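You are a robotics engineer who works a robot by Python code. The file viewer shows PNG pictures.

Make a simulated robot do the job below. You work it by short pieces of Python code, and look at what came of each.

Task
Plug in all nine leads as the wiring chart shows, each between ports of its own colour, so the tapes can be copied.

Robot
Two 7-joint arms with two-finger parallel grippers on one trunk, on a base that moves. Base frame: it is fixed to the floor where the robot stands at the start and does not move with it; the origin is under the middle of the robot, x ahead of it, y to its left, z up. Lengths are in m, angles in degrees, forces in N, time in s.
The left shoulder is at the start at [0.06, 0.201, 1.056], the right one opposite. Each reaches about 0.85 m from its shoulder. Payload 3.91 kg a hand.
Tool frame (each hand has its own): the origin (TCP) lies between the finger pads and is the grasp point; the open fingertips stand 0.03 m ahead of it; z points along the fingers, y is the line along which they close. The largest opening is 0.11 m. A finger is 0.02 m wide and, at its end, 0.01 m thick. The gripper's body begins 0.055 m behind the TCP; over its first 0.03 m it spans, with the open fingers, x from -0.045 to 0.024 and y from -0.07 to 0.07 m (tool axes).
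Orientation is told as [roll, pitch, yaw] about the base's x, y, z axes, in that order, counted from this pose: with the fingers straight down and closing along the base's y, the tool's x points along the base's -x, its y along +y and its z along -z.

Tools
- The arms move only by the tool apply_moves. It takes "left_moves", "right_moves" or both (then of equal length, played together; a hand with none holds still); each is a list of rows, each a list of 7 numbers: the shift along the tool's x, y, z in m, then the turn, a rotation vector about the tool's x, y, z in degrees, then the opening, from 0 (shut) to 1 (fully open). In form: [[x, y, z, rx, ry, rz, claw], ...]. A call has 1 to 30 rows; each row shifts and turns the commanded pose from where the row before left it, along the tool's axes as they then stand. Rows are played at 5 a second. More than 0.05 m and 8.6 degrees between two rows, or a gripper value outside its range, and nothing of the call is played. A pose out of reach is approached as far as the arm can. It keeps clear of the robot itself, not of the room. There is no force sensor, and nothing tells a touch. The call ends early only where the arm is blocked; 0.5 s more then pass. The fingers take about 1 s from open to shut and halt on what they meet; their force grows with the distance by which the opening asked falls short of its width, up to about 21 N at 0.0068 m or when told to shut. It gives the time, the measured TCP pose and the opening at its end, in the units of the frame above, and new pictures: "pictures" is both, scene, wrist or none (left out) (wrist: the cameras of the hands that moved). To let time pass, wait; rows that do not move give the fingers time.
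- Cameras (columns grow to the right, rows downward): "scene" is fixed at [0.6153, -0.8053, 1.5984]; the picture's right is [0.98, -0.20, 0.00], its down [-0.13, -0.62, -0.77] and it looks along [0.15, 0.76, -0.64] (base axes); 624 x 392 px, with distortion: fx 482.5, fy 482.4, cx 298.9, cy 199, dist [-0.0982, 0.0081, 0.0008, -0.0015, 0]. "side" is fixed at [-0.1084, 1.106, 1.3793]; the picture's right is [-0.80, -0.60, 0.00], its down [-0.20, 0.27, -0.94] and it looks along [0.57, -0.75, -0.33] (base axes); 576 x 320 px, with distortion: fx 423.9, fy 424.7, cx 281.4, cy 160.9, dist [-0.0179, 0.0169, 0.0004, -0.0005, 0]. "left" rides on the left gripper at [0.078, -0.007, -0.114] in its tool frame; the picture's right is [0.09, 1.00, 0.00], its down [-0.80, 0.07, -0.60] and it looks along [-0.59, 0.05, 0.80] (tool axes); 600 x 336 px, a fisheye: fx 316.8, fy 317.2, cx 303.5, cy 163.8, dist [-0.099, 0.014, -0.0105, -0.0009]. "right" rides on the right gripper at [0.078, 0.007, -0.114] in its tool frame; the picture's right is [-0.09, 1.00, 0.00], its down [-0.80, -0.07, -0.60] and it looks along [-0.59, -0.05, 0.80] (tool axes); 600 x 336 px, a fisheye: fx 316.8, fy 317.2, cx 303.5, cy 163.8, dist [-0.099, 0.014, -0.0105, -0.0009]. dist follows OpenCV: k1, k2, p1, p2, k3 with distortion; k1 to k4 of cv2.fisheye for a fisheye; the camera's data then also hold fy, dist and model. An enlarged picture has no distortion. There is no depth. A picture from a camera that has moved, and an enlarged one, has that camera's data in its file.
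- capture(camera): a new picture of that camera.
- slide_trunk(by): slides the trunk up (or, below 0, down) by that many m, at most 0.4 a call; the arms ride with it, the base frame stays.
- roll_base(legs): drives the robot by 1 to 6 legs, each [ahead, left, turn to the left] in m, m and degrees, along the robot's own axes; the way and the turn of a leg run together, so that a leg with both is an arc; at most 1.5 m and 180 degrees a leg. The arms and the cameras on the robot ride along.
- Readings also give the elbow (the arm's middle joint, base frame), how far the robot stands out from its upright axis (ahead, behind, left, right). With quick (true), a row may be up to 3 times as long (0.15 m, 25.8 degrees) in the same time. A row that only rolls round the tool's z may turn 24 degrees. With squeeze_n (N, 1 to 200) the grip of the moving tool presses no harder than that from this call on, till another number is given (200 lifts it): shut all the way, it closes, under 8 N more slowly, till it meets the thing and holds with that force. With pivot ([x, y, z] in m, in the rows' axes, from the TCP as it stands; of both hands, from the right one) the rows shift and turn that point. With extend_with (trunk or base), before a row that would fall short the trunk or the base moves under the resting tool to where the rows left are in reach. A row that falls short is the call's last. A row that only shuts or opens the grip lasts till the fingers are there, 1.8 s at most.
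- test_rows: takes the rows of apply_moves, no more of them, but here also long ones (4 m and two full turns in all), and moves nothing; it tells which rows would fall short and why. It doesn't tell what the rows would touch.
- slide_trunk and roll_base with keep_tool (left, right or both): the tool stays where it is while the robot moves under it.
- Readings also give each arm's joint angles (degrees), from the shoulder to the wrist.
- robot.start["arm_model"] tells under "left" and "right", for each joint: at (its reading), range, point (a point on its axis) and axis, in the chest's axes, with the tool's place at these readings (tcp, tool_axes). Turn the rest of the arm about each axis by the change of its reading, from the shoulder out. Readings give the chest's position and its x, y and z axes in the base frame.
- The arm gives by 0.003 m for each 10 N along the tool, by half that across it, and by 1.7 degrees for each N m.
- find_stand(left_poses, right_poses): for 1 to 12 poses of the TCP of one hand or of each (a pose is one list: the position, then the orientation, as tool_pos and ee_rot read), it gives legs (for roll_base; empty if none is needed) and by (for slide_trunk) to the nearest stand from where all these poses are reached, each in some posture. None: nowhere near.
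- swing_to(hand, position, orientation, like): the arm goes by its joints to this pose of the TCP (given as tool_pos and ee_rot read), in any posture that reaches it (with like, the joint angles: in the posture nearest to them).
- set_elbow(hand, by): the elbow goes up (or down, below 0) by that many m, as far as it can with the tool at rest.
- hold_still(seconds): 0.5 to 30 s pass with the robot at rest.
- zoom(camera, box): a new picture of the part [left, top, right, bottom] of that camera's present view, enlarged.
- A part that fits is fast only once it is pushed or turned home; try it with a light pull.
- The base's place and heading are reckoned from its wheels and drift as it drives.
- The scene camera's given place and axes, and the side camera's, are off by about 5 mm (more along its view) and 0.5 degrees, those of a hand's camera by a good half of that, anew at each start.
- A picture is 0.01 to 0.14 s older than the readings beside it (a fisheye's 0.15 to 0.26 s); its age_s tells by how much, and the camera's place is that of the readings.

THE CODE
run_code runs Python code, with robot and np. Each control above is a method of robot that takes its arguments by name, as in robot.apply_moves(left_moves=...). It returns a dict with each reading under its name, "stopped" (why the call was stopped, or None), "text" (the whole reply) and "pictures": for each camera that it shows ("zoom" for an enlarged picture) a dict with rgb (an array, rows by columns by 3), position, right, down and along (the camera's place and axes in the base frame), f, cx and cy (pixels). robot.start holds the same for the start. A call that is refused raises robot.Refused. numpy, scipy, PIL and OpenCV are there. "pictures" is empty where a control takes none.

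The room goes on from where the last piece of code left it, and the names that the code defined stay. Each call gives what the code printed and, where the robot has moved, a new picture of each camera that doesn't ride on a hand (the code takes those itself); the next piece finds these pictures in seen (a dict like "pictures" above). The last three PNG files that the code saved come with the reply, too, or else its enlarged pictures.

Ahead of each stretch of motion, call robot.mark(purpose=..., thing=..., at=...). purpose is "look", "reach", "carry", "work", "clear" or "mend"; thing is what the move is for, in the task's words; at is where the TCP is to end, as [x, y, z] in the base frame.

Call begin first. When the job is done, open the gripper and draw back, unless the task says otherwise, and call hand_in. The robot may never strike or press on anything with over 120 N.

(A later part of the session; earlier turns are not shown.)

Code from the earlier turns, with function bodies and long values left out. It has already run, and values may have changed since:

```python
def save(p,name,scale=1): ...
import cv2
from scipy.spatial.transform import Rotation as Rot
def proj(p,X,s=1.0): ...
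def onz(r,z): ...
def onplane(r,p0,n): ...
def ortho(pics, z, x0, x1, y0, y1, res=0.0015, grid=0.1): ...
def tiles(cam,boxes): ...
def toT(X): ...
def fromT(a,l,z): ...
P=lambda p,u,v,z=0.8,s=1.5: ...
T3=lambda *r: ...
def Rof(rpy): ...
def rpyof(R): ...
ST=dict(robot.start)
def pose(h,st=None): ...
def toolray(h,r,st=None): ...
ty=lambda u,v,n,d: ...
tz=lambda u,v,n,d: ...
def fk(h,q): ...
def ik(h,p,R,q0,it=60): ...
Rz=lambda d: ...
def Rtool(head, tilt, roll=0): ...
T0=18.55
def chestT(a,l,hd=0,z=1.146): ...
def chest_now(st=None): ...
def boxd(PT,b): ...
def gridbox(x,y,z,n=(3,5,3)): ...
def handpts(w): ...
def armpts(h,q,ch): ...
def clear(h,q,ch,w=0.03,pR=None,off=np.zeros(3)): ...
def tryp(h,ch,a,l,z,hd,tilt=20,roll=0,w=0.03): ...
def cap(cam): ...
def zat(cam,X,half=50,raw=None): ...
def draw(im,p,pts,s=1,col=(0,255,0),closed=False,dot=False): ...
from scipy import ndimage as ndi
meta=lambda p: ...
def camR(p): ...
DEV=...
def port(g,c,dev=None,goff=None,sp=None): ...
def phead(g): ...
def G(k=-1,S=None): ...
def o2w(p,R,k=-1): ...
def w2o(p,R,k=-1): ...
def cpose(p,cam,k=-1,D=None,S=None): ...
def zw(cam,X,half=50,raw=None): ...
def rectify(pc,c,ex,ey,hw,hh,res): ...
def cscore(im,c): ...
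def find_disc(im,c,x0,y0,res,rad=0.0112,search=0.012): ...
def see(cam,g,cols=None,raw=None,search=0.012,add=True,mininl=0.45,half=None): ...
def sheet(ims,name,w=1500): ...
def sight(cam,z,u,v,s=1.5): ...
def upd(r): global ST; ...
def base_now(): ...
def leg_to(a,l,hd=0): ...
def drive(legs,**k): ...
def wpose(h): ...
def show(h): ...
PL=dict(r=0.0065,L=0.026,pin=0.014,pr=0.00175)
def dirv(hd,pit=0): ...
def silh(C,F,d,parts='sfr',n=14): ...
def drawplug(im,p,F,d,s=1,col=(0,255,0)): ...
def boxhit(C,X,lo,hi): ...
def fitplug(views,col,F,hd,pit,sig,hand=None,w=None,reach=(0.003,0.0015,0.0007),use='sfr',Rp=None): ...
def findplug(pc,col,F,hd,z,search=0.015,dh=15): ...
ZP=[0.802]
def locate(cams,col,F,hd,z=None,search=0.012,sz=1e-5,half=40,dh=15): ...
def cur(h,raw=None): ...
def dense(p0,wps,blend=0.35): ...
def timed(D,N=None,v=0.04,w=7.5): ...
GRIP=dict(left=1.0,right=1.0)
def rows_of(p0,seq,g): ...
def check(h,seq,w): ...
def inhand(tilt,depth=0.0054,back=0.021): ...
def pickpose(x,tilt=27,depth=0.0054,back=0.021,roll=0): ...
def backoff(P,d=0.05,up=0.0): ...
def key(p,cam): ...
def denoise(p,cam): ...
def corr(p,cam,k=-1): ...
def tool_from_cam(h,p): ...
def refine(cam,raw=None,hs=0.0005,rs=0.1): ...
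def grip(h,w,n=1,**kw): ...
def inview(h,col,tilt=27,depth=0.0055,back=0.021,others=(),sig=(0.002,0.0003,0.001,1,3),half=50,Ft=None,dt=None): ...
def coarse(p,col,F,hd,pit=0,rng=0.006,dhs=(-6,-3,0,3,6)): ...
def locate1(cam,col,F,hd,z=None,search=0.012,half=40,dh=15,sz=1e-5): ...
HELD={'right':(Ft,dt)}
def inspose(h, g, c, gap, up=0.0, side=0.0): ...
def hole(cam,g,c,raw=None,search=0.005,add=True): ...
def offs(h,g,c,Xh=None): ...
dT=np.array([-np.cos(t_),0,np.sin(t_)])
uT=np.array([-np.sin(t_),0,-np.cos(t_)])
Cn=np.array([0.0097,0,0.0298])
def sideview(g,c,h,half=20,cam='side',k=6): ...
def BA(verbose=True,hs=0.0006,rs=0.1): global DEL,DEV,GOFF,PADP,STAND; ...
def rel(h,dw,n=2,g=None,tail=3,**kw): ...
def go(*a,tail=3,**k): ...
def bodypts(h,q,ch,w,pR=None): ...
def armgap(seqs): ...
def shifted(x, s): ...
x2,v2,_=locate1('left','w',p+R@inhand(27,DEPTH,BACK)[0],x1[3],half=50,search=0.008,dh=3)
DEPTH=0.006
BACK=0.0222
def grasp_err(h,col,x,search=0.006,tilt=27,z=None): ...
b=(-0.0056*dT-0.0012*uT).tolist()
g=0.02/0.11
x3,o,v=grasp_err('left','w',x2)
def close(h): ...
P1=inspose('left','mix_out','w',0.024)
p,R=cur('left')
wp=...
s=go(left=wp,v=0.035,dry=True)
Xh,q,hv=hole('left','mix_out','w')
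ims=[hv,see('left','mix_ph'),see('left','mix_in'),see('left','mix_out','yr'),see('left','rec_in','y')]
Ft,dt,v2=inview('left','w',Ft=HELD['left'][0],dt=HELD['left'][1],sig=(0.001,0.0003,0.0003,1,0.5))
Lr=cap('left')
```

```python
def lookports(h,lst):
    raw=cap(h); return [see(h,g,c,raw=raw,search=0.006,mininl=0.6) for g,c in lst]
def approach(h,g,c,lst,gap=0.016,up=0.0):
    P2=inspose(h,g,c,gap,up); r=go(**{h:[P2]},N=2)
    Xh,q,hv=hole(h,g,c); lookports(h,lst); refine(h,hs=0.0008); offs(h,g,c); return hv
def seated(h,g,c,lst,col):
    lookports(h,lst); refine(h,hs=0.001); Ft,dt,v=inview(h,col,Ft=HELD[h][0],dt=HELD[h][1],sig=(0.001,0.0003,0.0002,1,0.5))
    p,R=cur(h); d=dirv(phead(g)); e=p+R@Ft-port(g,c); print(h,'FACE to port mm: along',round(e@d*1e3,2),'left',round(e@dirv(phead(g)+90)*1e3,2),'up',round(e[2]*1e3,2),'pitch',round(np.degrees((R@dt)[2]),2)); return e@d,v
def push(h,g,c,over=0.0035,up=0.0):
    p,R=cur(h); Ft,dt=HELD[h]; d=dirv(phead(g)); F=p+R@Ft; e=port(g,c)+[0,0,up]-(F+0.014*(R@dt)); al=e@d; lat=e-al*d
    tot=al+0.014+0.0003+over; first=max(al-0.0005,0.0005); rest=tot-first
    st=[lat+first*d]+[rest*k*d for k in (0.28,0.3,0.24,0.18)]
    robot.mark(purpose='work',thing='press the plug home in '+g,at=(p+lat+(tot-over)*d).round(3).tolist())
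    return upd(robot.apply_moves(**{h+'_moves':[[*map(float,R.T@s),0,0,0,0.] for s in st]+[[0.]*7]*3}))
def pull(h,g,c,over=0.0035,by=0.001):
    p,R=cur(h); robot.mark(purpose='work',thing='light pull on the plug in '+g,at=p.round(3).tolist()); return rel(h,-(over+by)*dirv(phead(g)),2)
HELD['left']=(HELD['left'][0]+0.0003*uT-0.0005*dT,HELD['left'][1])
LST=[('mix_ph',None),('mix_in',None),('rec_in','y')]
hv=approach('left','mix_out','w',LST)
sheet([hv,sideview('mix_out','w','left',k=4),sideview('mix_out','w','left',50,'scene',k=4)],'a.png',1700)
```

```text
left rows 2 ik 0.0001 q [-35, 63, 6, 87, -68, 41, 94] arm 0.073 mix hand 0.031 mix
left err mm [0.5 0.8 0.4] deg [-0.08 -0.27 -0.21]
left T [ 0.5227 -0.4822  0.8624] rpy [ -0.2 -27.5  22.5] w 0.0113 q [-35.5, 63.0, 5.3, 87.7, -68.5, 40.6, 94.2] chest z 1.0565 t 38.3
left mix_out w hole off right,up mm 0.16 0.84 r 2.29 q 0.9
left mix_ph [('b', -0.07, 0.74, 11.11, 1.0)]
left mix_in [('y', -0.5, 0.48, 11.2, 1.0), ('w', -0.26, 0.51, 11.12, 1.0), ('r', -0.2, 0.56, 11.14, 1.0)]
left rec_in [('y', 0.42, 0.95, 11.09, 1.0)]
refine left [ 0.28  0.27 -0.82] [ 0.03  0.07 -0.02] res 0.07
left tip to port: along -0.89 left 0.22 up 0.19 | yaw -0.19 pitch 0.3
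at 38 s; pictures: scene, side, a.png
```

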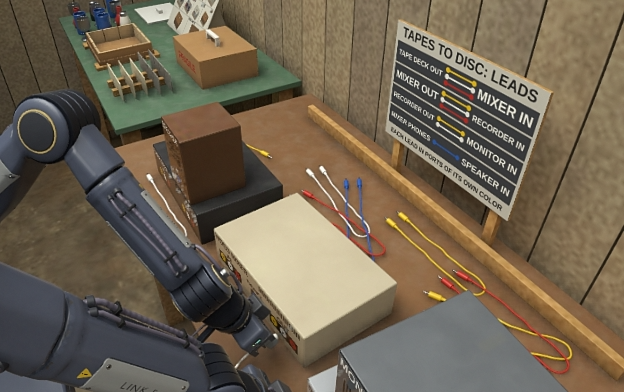

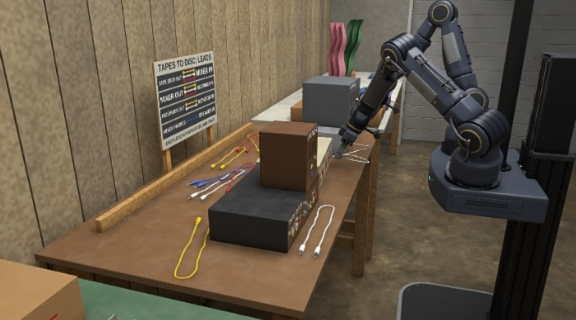

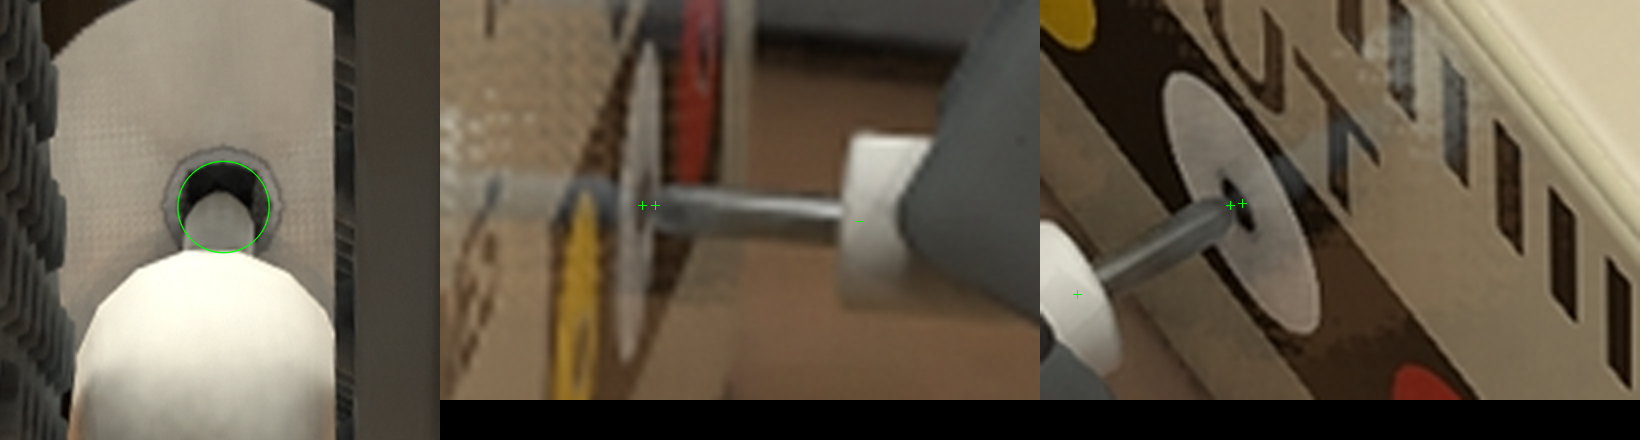

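```python
r=push('left','mix_out','w'); show('left')
a,v=seated('left','mix_out','w',LST,'w')
sheet([v,sideview('mix_out','w','left',k=4),sideview('mix_out','w','left',50,'scene',k=4)],'a.png',1900)
```

```text
left T [ 0.5367 -0.481   0.8629] rpy [ -0.2 -26.9  22.6] w 0.0113 q [-33.0, 64.0, 7.2, 84.3, -67.4, 42.2, 90.2] chest z 1.0552 t 40.0
left mix_ph [('b', -1.83, -0.72, 11.13, 1.0)]
left mix_in [('y', -2.77, -0.91, 11.23, 1.0), ('w', -2.42, -0.89, 11.16, 1.0), ('r', -2.22, -0.85, 11.2, 1.0)]
left rec_in [('y', -0.49, -0.61, 11.19, 1.0)]
refine left [ 0.97 -0.83  0.22] [ 0.03 -0.   -0.07] res 0.06
left in hand: dF(along,side,up) mm [-0.08 -0.03  0.01] dyaw 0.05 dpitch 0.08 [22]
left FACE to port mm: along -0.64 left 0.19 up 0.42 pitch -0.29
at 40 s; pictures: scene, side, a.png
```

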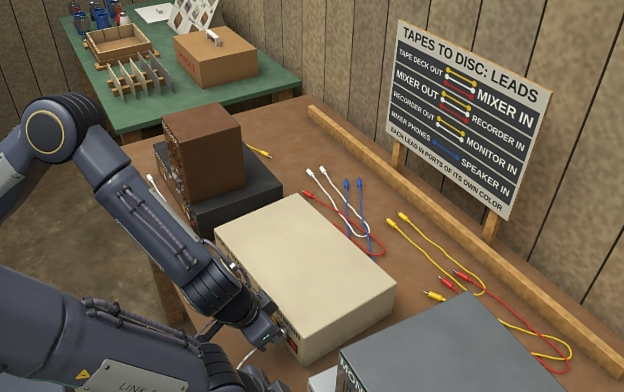

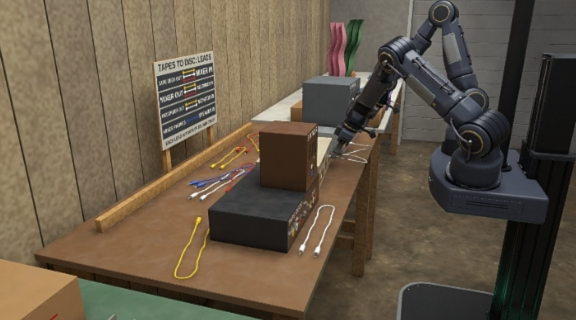

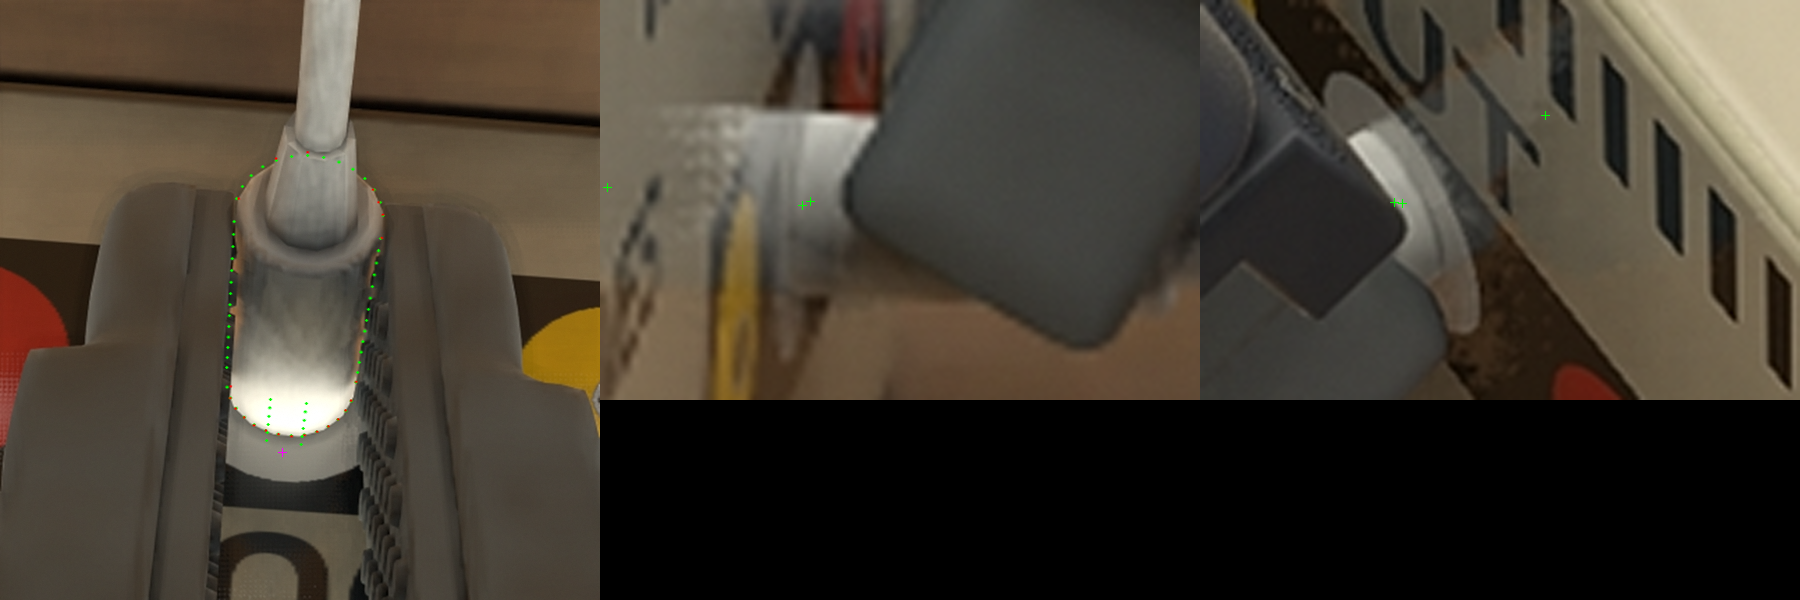

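```python
def seated(h,g,c,lst,col):
    lookports(h,lst); refine(h,hs=0.001); Ft,dt,v=inview(h,col,Ft=HELD[h][0],dt=HELD[h][1],sig=(0.001,0.0003,0.0002,1,0.5))
    p,R=cur(h); d=dirv(phead(g)); F=p+R@Ft; e=F-port(g,c); C=corr(cap(h),h)['position']; gap=(onz((C,F-C),port(g,c)[2])-port(g,c))@d
    print(h,'SEAT',round(gap*1e3,2),'(home ~ +0.1, short ~ -2) | along',round(e@d*1e3,2),'left',round(e@dirv(phead(g)+90)*1e3,2),'up',round(e[2]*1e3,2),'pitch',round(np.degrees((R@dt)[2]),2)); return gap,v
r=pull('left','mix_out','w')
a,v=seated('left','mix_out','w',LST,'w')
xa,va,_=locate1('scene','w',fromT(0.457,0.178,0.806),T0+91,half=40)
xb,vb,_=locate1('scene','w',fromT(0.498,0.18,0.806),T0+91,half=40)
xa2,va2,_=locate1('side','w',xa[:3],xa[3],half=30)
xb2,vb2,_=locate1('side','w',xb[:3],xb[3],half=30)
sheet([v,sideview('mix_out','w','left',k=4),va,vb,va2,vb2],'a.png',1900)
```

```text
left mix_ph [('b', -0.38, -0.65, 11.07, 1.0)]
left mix_in [('y', -0.38, -0.6, 11.14, 1.0), ('w', -0.29, -0.63, 11.09, 1.0), ('r', -0.33, -0.63, 11.12, 1.0)]
left rec_in [('y', -0.24, -0.87, 11.12, 1.0)]
refine left [ 0.14 -0.31  0.71] [-0.02 -0.02  0.01] res 0.06
left in hand: dF(along,side,up) mm [-0.06 -0.03  0.  ] dyaw 0.11 dpitch 0.03 [20]
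left SEAT -0.09 (home ~ +0.1, short ~ -2) | along -0.67 left 0.13 up 0.36 pitch 0.22
scene w front T [0.4714 0.179  0.8065] head 98.9 [19]
scene w front T [0.4963 0.178  0.8065] head 92.2 [46]
side w front T [0.4565 0.1777 0.8065] head 92.4 [48]
side w front T [0.4964 0.1794 0.8065] head 92.2 [48]
at 41 s; pictures: scene, side, a.png
```

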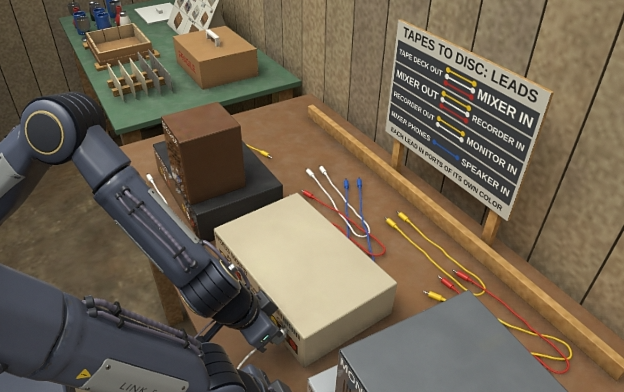

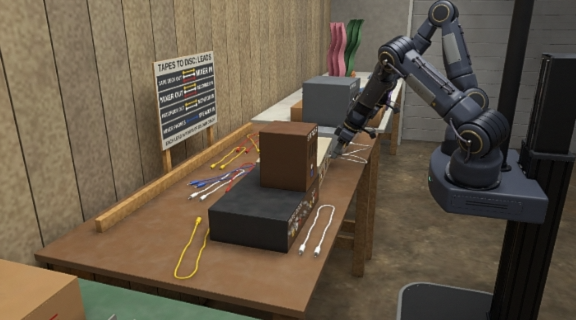

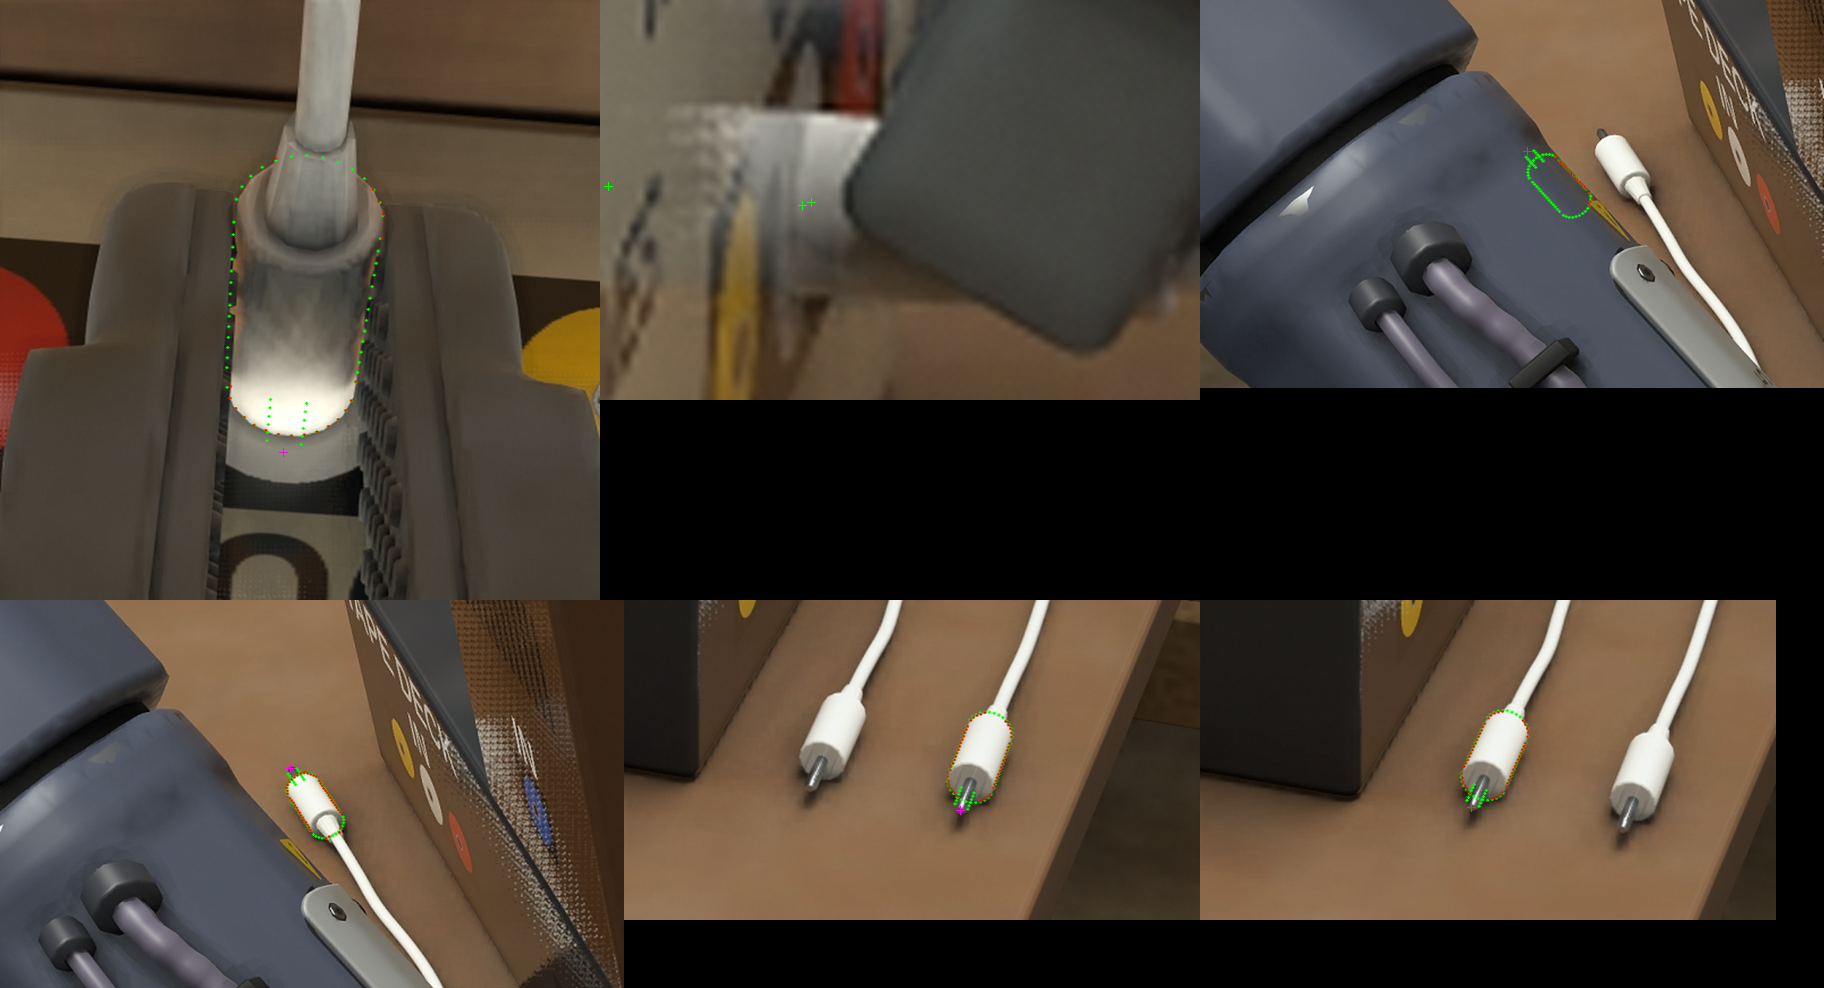

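```python
def setZP(): ZP[0]=np.mean([DEV[k][2] for k in('deck','mix','rec')])-0.0292
setZP()
def release(h,g,w=0.021):
    p,R=cur(h); robot.mark(purpose='clear',thing='plug in '+g,at=(p-0.04*R[:,2]).round(3).tolist()); grip(h,w); return (p-0.035*R[:,2],R)
Pn=pickpose(np.r_[xa2[:2],ZP[0],xa2[3:]],27,DEPTH,BACK)
p,R=cur('left'); up=(p-0.035*R[:,2],R)
wp=[up,(fromT(0.44,-0.36,0.94),Rtool(T0+20,27)),(fromT(0.42,-0.05,0.94),Rtool(T0+70,27)),backoff(Pn,0.035)]
s=go(left=wp,gl=0.034,dry=True); armgap(s)
release('left','mix_out')
robot.mark(purpose='reach',thing='white lead before the tape deck, first plug',at=Pn[0].round(3).tolist())
r=go(left=wp,gl=0.034)
ims=[see('left','deck_in')]; refine('left')
x1,o,v1=grasp_err('left','w',xa2)
Lr=cap('left'); sheet([cv2.resize(Lr['rgb'],None,fx=1.6,fy=1.6),v1]+ims+[zw('scene',port('mix_out','w'),50)['rgb']],'a.png',1700)
```

```text
left rows 20 ik 0.0 q [14, 39, -20, 92, -50, 38, 102] arm 0.016 spk hand 0.011 deck
every row is in reach
arm gap 0.076
left width 0.0213
left rows 20 ik 0.0 q [14, 39, -20, 92, -50, 38, 102] arm 0.016 spk hand 0.011 deck
left err mm [-0.6 -0.  -3.3] deg [-0.03  0.08 -0.02]
left T [0.4577 0.135  0.8599] rpy [  0.1 -27.  110.9] w 0.0341 q [13.7, 39.6, -20.7, 92.6, -50.5, 37.5, 102.5] chest z 1.056 t 47.2
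left deck_in [('y', -0.58, -0.15, 11.42, 0.78), ('w', -0.27, -0.37, 11.24, 1.0), ('r', 0.07, -0.25, 11.28, 0.81)]
refine left [ 0.18  0.72 -0.38] [-0.04 -0.02 -0.04] res 0.13
left w front T [0.456  0.1769 0.8071] head 92.3 [44]
left back,side,depth mm [ 35.17  -0.39 -22.66]
at 47 s; pictures: scene, side, a.png
```

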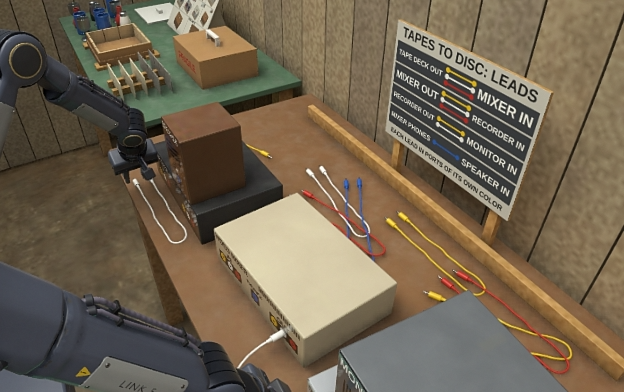

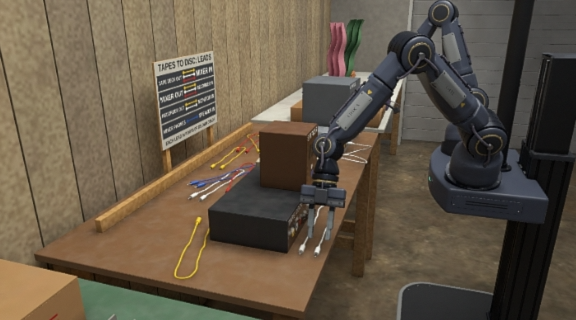

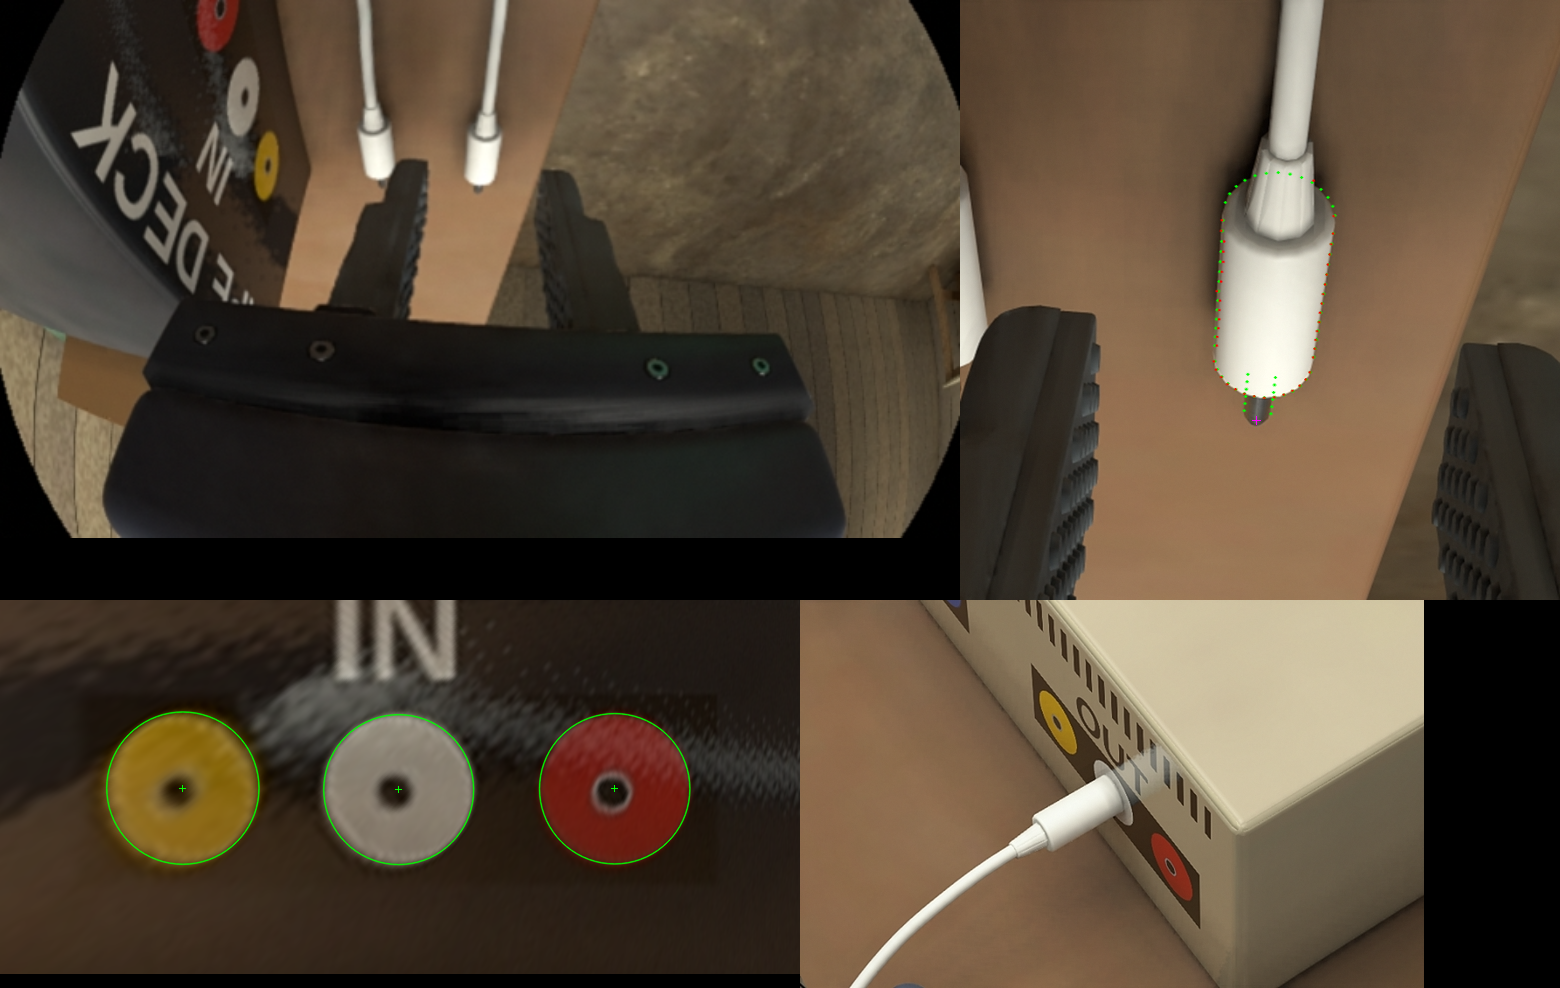

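```python
def take(h,col,x,lst=(),shift=0.0,tilt=27,z=None,back=None):
    back=back or BACK; P=pickpose(shifted(x,shift),tilt,DEPTH,back); go(**{h:[P]},v=0.015)
    if lst: lookports(h,lst); refine(h)
    x2,o,v=grasp_err(h,col,x,tilt=tilt,z=z)
    t_=np.radians(tilt); dT=np.array([-np.cos(t_),0,np.sin(t_)]); uT=np.array([-np.sin(t_),0,-np.cos(t_)])
    if abs(o[0]-back)>0.0016 or o[2]<0.0046:
        b=(o[0]-back)*dT+min(0,o[2]-DEPTH)*uT; print('trim',b*1e3)
        if np.linalg.norm(b)>0.008: raise Exception('too far')
        upd(robot.apply_moves(**{h+'_moves':[[*map(float,b),0,0,0,GRIP[h]]]+[[0.]*6+[GRIP[h]]]*3}))
        if lst: lookports(h,lst); refine(h)
        x2,o,v=grasp_err(h,col,x2,tilt=tilt,z=z)
    close(h)
    dep=min(o[2],0.0060); bk=o[0]+(o[2]-dep)*1.6
    Ft,dt,v2=inview(h,col,tilt=tilt,depth=dep,back=bk-0.12*abs(shift),sig=(0.003,0.0003,0.0003,1,0.7)); HELD[h]=(Ft,dt)
    print('held back,depth',round((Ft-Cn)@dT*1e3,1),round((Ft-Cn)@uT*1e3,1)); return [v,v2]
def inview(h,col,tilt=27,depth=0.0055,back=0.021,sig=(0.002,0.0003,0.001,1,3),half=50,Ft=None,dt=None):
    p,R=cur(h)
    if Ft is None: Ft,dt=inhand(tilt,depth,back)
    F=p+R@Ft; d=R@dt; hd=np.degrees(np.arctan2(d[1],d[0])); pit=np.degrees(np.arcsin(d[2]))
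    V=[corr(zw(h,F-0.012*d,half),h)]; F0=F
    Rp=np.c_[d,R[:,1],np.cross(d,R[:,1])]
    if sig[0]>=0.002:
        s=cv2.GaussianBlur(cscore(V[0]['rgb'],col),(0,0),1.0); C=V[0]['position']; ppm=V[0]['f']/((F-C)@V[0]['along']); best=(-1e9,0)
        for k in np.arange(-0.008,0.008,0.0004):
            Fk=F+k*d; P,T,K=silh(C,Fk,d); m=(K=='f')|(K=='r'); P,T=P[m],T[m]; uv=proj(V[0],P); t=proj(V[0],P+1e-4*T)-uv; t/=np.linalg.norm(t,axis=1)[:,None]; n=np.c_[-t[:,1],t[:,0]]; n*=np.sign(((uv-proj(V[0],Fk-0.013*d))*n).sum(1))[:,None]
            sm=lambda q:ndi.map_coordinates(s,[q[:,1],q[:,0]],order=1,mode='nearest'); best=max(best,(np.clip(sm(uv-n*0.0005*ppm)-sm(uv+n*0.0005*ppm),-30,60).mean(),k))
        F=F+best[1]*d
    x,vis,n=fitplug(V,col,F,hd,pit,np.array(sig),hand=(p,R),w=2*PL['r'],Rp=Rp,reach=(0.0012,0.0008,0.0006,0.0005))
    print(h,'in hand: dF(along,side,up) mm',(Rp.T@(x[:3]-F0)*1e3).round(2),'dyaw',round(x[3]-hd,2),'dpitch',round(x[4]-pit,2),n)
    return R.T@(x[:3]-p),R.T@dirv(*x[3:]),vis[0]
vs=take('left','w',x1,[('deck_in',None)])
sheet(vs,'a.png',1700)
def toport(h,g,c,via,gap=0.024,lift=0.03,dry=False):
    P1=inspose(h,g,c,gap); p,R=cur(h); d=dirv(phead(g))
    wp=([(p+[0,0,lift],R)] if lift else [])+via+[(P1[0]-0.025*d+[0,0,0.01],P1[1]),P1]
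    if dry: s=go(**{h:wp},v=0.035,dry=True); armgap(s); return
    robot.mark(purpose='carry',thing={'w':'white','y':'yellow','r':'red','b':'blue'}[c]+' lead to '+g,at=P1[0].round(3).tolist())
    return go(**{h:wp},v=0.035)
via=[(fromT(0.43,0.03,0.89),Rtool(T0+50,27))]
toport('left','deck_out','w',via,dry=True)
```

```text
left rows 5 ik 0.0001 q [16, 44, -21, 90, -51, 34, 103] arm 0.018 spk hand 0.012 deck
left err mm [ 1.5 -1.7  0.6] deg [-0.03  0.08  0.04]
left T [0.458  0.1477 0.8326] rpy [  0.1 -27.  110.9] w 0.0341 q [15.7, 43.5, -21.5, 90.7, -50.9, 34.3, 103.0] chest z 1.056 t 48.9
left deck_in [('y', -3.22, -2.64, 11.47, 0.59), ('w', -2.37, -2.57, 11.41, 1.0), ('r', -1.53, -2.59, 11.37, 0.85)]
refine left [1.42 0.23 0.86] [ 0.02 -0.08 -0.02] res 0.01
left w front T [0.4564 0.1765 0.8071] head 92.4 [45]
left back,side,depth mm [23.83 -0.08  4.74]
trim [-0.8784  0.      1.8576]
left deck_in [('y', 0.74, -0.08, 11.14, 0.68), ('w', 0.87, -0.25, 11.17, 0.98), ('r', 1.0, -0.17, 11.13, 0.89)]
refine left [-0.2   1.17 -0.03] [ 0.01 -0.   -0.01] res 0.11
left w front T [0.4563 0.1766 0.8071] head 92.3 [44]
left back,side,depth mm [23.23 -0.1   5.43]
left width 0.011
left in hand: dF(along,side,up) mm [ 0.86 -0.15 -0.13] dyaw 0.23 dpitch -0.31 [22]
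held back,depth 24.1 5.3
left rows 17 ik 0.0001 q [8, 31, -13, 119, -122, 2, 98] arm 0.021 spk hand 0.012 deck
every row is in reach
arm gap 0.333
at 51 s; pictures: scene, side, a.png
```

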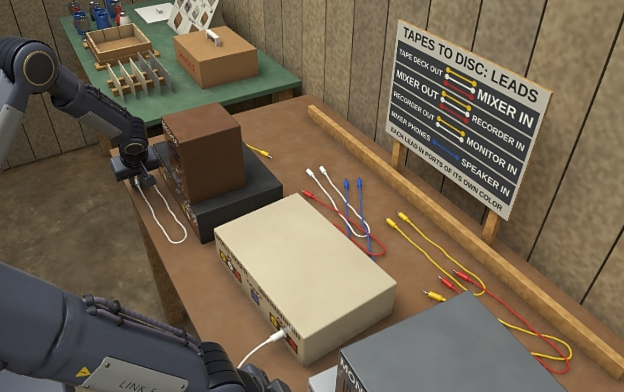

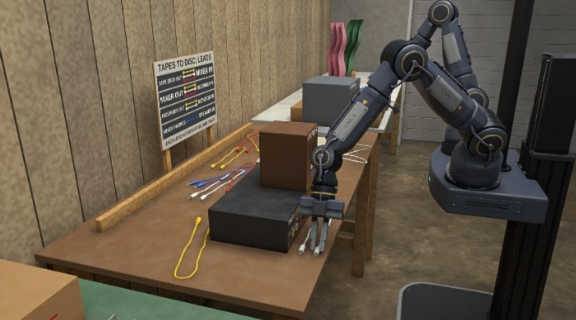

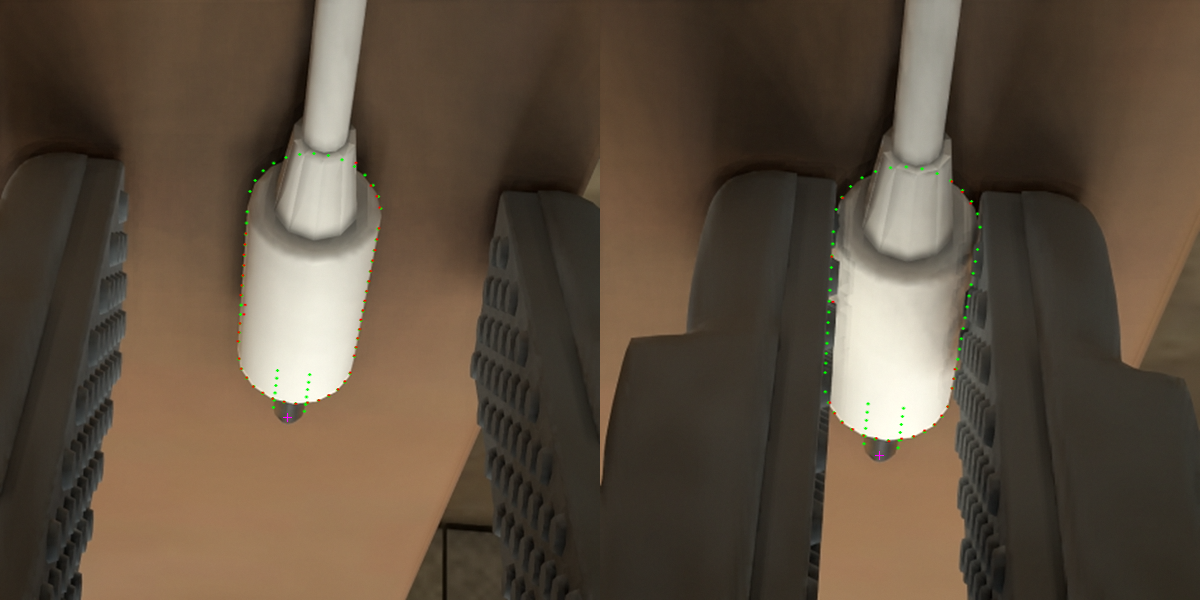

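```python
def atport(h,g,c,lst,col,ba=False):
    Xh,q,hv=hole(h,g,c); lookports(h,lst)
    if ba: BA(False); setZP()
    else: refine(h,hs=0.0008)
    Ft,dt,v2=inview(h,col,Ft=HELD[h][0],dt=HELD[h][1],sig=(0.002,0.0003,0.0003,1,0.7)); HELD[h]=(Ft,dt)
    offs(h,g,c); raw=cap(h); return [cv2.resize(raw['rgb'],None,fx=1.5,fy=1.5),v2,hv]
r=toport('left','deck_out','w',via)
LST=[('deck_in',None),('mix_in',None),('deck_out','yr')]
ims=atport('left','deck_out','w',LST,'w')
sheet(ims+[sideview('deck_out','w','left',25,k=4),sideview('deck_out','w','left',50,'scene',k=4)],'a.png',1700)
```

```text
left rows 17 ik 0.0001 q [8, 31, -13, 119, -122, 2, 98] arm 0.021 spk hand 0.012 deck
left err mm [ 2.7  0.9 -1.2] deg [-0.02 -0.52  0.2 ]
left T [ 0.4768 -0.0707  0.8604] rpy [ -0.2 -27.8  18.5] w 0.011 q [10.1, 30.3, -10.3, 119.3, -121.1, 3.5, 97.0] chest z 1.056 t 55.1
left deck_out w hole off right,up mm 1.23 -0.58 r 2.27 q 1.0
left deck_in [('y', 0.3, 0.96, 11.21, 1.0), ('w', 0.4, 0.72, 11.17, 1.0), ('r', 0.48, 0.46, 11.19, 1.0)]
left mix_in [('y', 2.7, -2.18, 11.25, 1.0), ('w', 3.1, -2.42, 11.18, 1.0), ('r', 3.36, -2.63, 11.24, 0.97)]
left deck_out [('y', 0.96, -0.41, 11.12, 0.34), ('r', 1.32, -0.9, 11.17, 0.52)]
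refine left [0.49 1.81 0.05] [-0.37 -0.17  0.1 ] res 0.11
left in hand: dF(along,side,up) mm [-0.02  0.02  0.01] dyaw -0.22 dpitch 0.23 [18]
left tip to port: along -6.57 left 0.45 up 0.08 | yaw 0.04 pitch 0.81
at 55 s; pictures: scene, side, a.png
```

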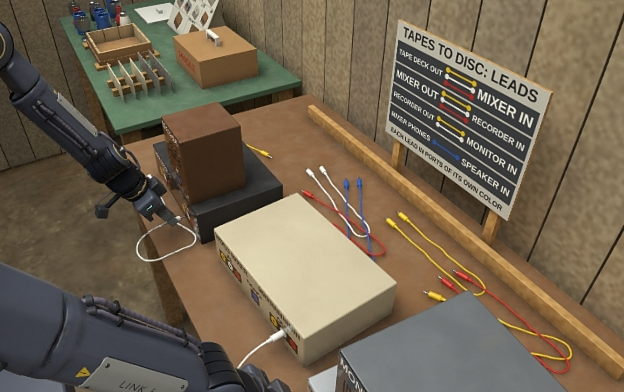

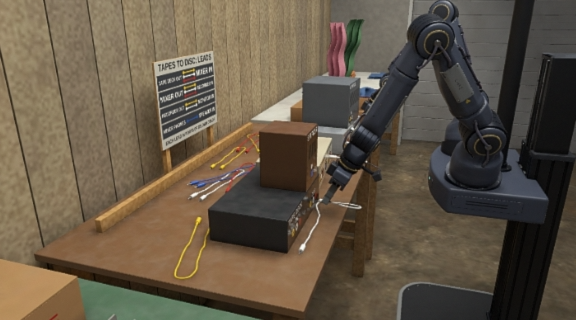

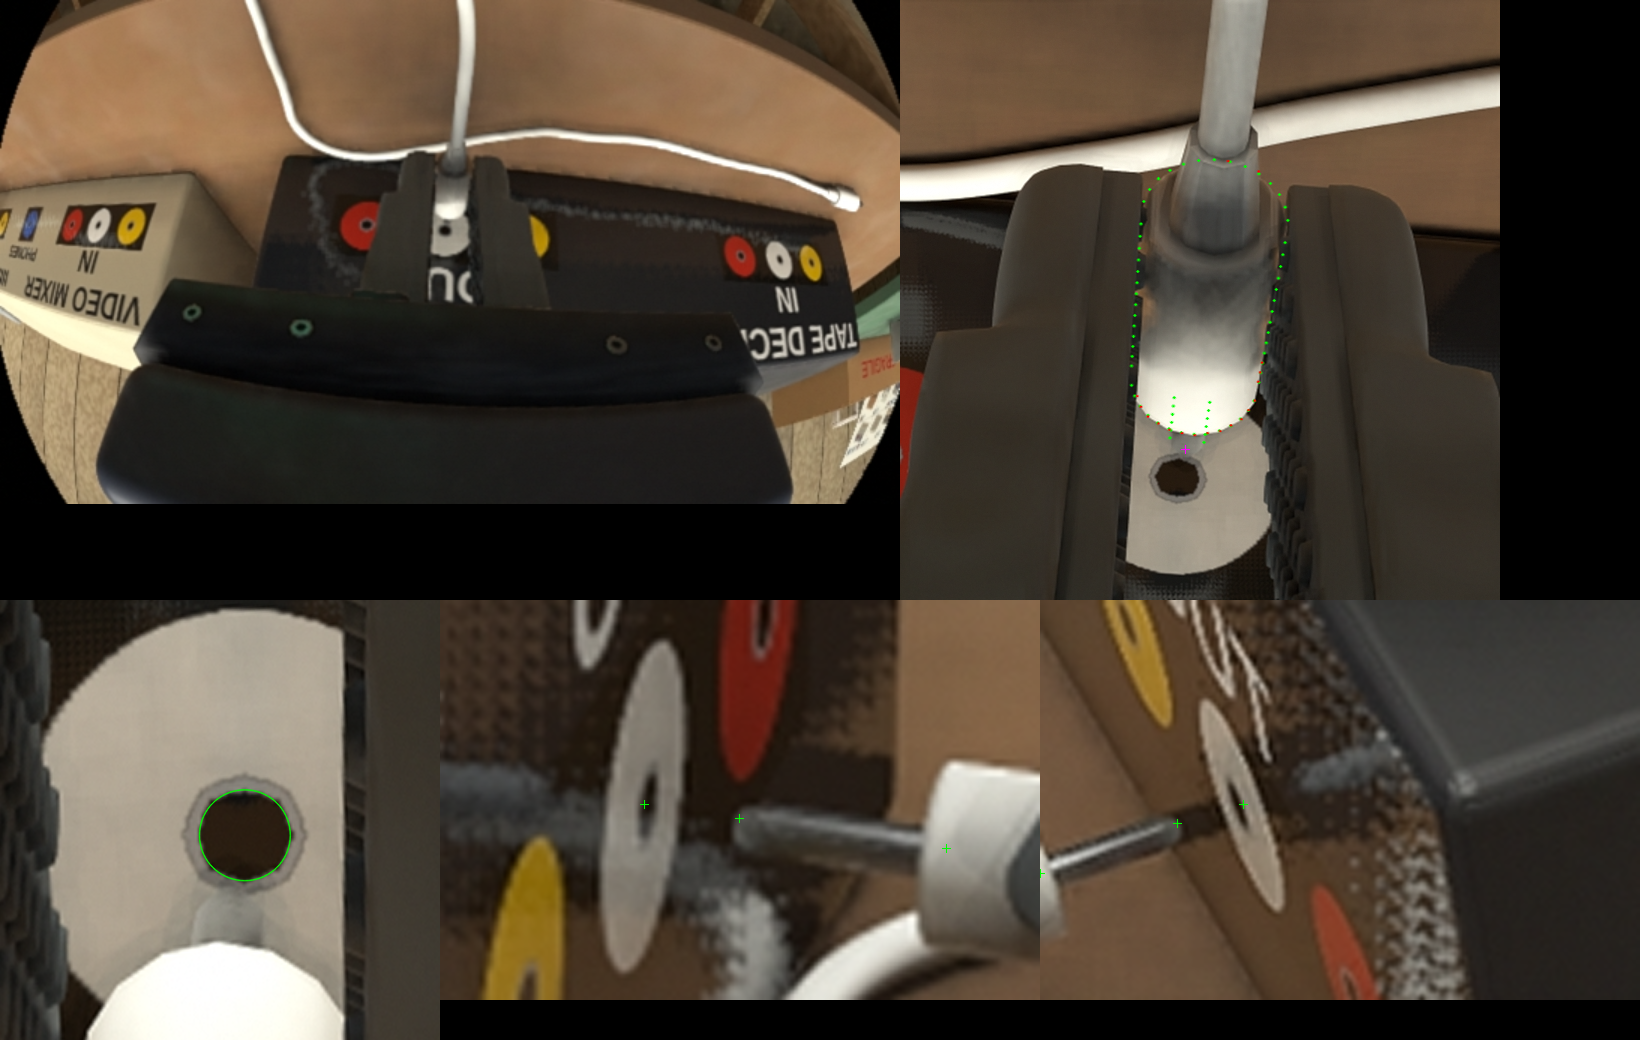

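```python
def tipoff(h,g,c):
    p,R=cur(h); Ft,dt=HELD[h]; d=dirv(phead(g)); e=p+R@(Ft+0.014*dt)-port(g,c); return np.array([e@d,e@dirv(phead(g)+90),e[2]])
def plugin(h,g,c,lst,col,up=0.0):
    hv=approach(h,g,c,lst,gap=0.0168,up=up); e=tipoff(h,g,c)
    if np.hypot(e[1],e[2]-up)>0.0011 or e[0]>-0.0002: print('NOT CENTRED'); return False,[hv]
    push(h,g,c,up=up); gap,v=seated(h,g,c,lst,col)
    if gap<-0.0009: print('NOT HOME'); return False,[hv,v]
    pull(h,g,c); gap,v2=seated(h,g,c,lst,col); return gap>-0.0009,[hv,v,v2]
ok,ims=plugin('left','deck_out','w',LST,'w',up=0.0002); print(ok)
sheet(ims+[sideview('deck_out','w','left',25,k=4),sideview('deck_out','w','left',50,'scene',k=4)],'a.png',1700)
```

```text
left rows 2 ik 0.0001 q [4, 32, -18, 118, -119, 0, 97] arm 0.053 spk hand 0.031 spk
left err mm [-0.5  1.2  1.3] deg [-0.21  0.34  0.13]
left T [ 0.4811 -0.0695  0.8632] rpy [ -0.1 -26.7  18.6] w 0.011 q [1.8, 31.4, -19.8, 118.0, -118.0, -1.0, 96.7] chest z 1.056 t 56.2
left deck_out w hole off right,up mm -0.45 0.16 r 2.28 q 0.79
left deck_in [('y', -1.87, -0.18, 11.28, 1.0), ('w', -1.57, -0.14, 11.21, 1.0), ('r', -1.35, -0.1, 11.22, 0.98)]
left mix_in [('y', -0.13, 0.08, 11.18, 1.0), ('w', -0.06, 0.13, 11.08, 1.0), ('r', -0.24, 0.16, 11.09, 0.98)]
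left deck_out [('y', -0.89, 0.08, 11.06, 0.34), ('r', -0.45, 0.2, 11.15, 0.62)]
refine left [ 0.63  0.08 -0.49] [-0.01 -0.04 -0.1 ] res 0.16
left tip to port: along -3.83 left 0.35 up 1.04 | yaw 0.02 pitch -0.28
left deck_in [('y', -0.57, 1.5, 11.19, 1.0), ('w', -0.55, 1.46, 11.12, 1.0), ('r', -0.58, 1.44, 11.14, 0.98)]
left mix_in [('y', -0.98, 0.78, 11.16, 1.0), ('w', -0.98, 0.73, 11.05, 1.0), ('r', -1.12, 0.69, 11.04, 0.97)]
left deck_out [('y', -0.77, 1.24, 11.07, 0.56), ('r', -0.79, 1.17, 11.06, 0.68)]
refine left [ 0.04 -0.54 -0.97] [-0.11 -0.03 -0.01] res 0.11
left in hand: dF(along,side,up) mm [1.41 0.1  0.1 ] dyaw 0.09 dpitch -0.03 [17]
left SEAT -5.86 (home ~ +0.1, short ~ -2) | along -3.68 left 0.09 up -1.38 pitch -1.01
NOT HOME
False
at 58 s; pictures: scene, side, a.png
```

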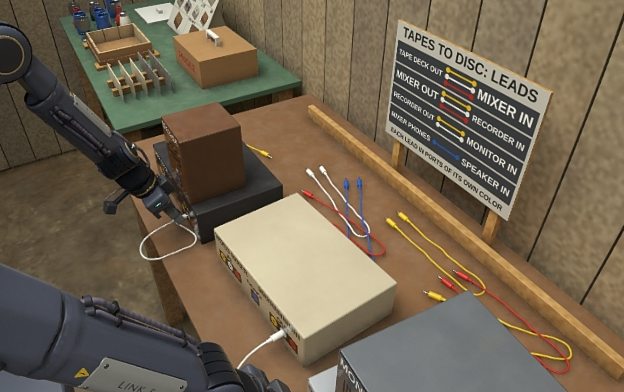

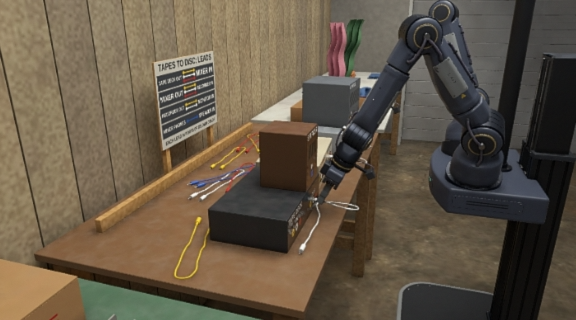

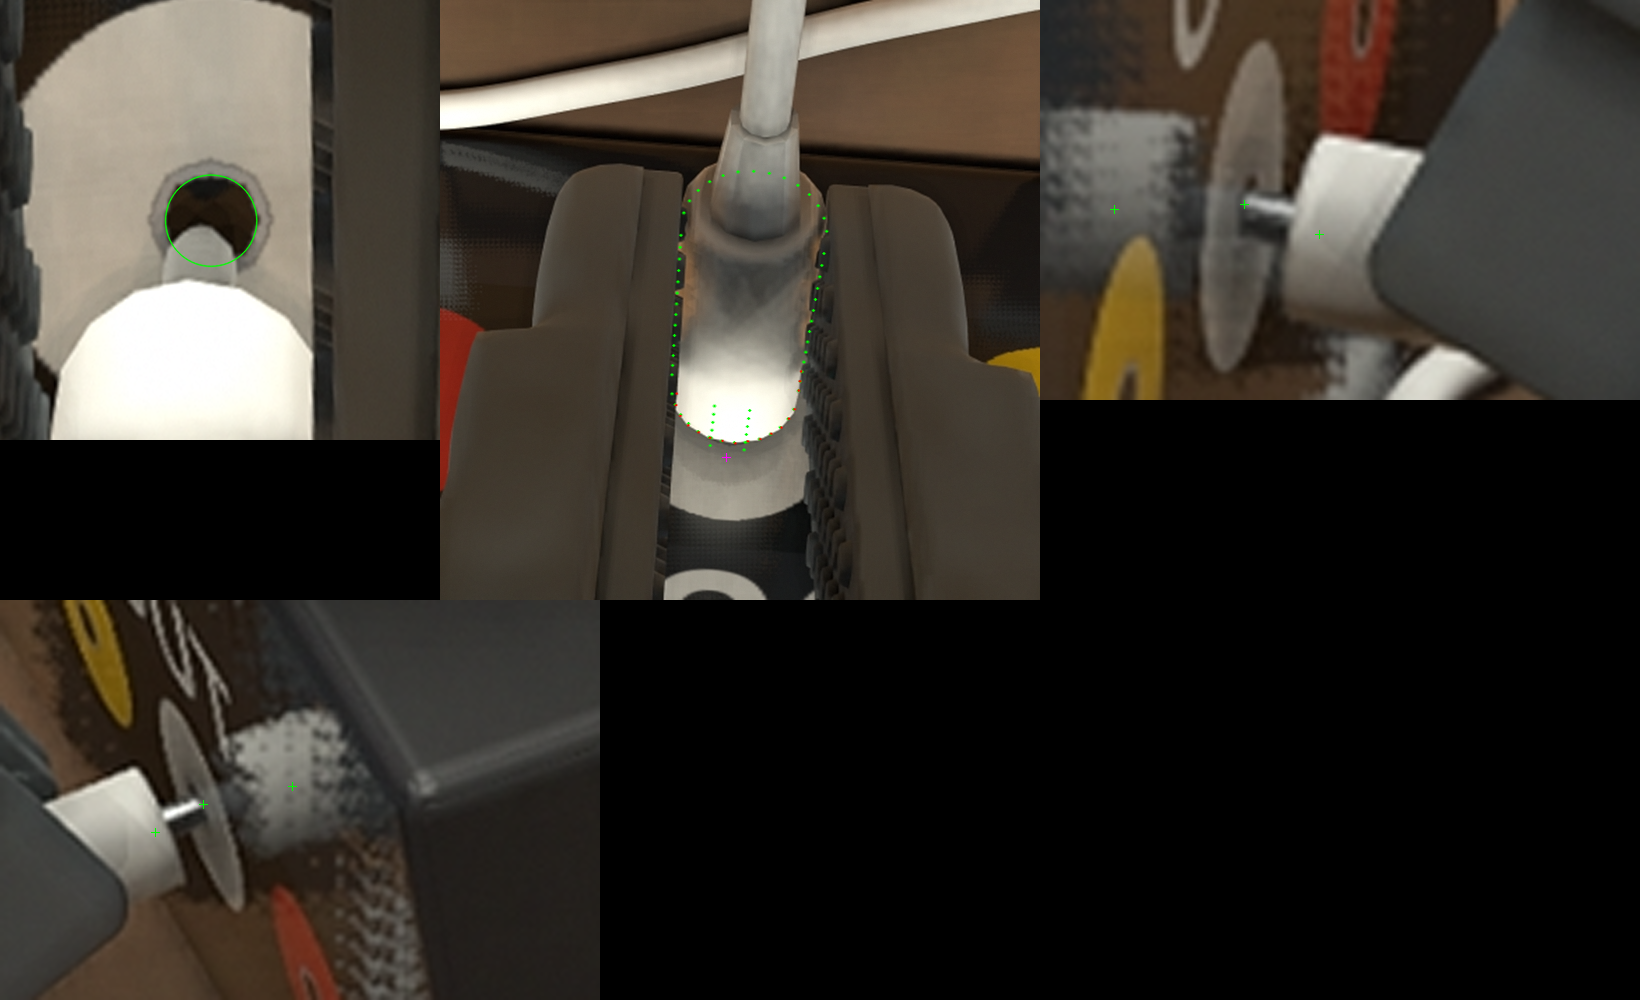

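```python
dI=dirv(phead('deck_out')); p,R=cur('left')
robot.mark(purpose='mend',thing='white plug stuck short in tape deck OUT: ease off',at=p.round(3).tolist())
r=rel('left',-0.0078*dI+[0,0,0.0005],2); show('left')
lookports('left',LST); refine('left',hs=0.001)
Ft0,dt0=HELD['left']; dt1=Rot.from_rotvec(np.cross(dT,uT)*np.radians(3.8)).apply(dt0); Ft1=Ft0-0.016*dt0+0.016*dt1-0.0005*dt0
Ft,dt,v=inview('left','w',Ft=Ft1,dt=dt1,sig=(0.0015,0.0003,0.0005,1,2)); HELD['left']=(Ft,dt); offs('left','deck_out','w')
sheet([v,sideview('deck_out','w','left',25,k=6),sideview('deck_out','w','left',50,'scene',k=4)],'a.png',1700)
```

```text
left T [ 0.4929 -0.0702  0.8612] rpy [  0.1 -26.3  18.2] w 0.011 q [-4.2, 34.3, -26.8, 115.2, -117.2, -4.8, 98.3] chest z 1.0549 t 59.3
left deck_in [('y', -0.86, 0.26, 11.22, 1.0), ('w', -0.73, 0.27, 11.15, 1.0), ('r', -0.67, 0.28, 11.16, 1.0)]
left mix_in [('y', -0.64, 0.09, 11.17, 1.0), ('w', -0.67, 0.11, 11.04, 1.0), ('r', -0.82, 0.11, 11.05, 0.93)]
left deck_out [('y', -0.54, 0.29, 11.08, 0.55), ('r', -0.52, 0.27, 11.08, 0.7)]
refine left [ 0.13 -0.26 -0.23] [-0.05 -0.02 -0.05] res 0.09
left in hand: dF(along,side,up) mm [-0.07 -0.02 -0.04] dyaw -0.0 dpitch -0.06 [17]
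left tip to port: along 8.39 left -0.09 up 1.2 | yaw -0.23 pitch 3.06
at 59 s; pictures: scene, side, a.png
```

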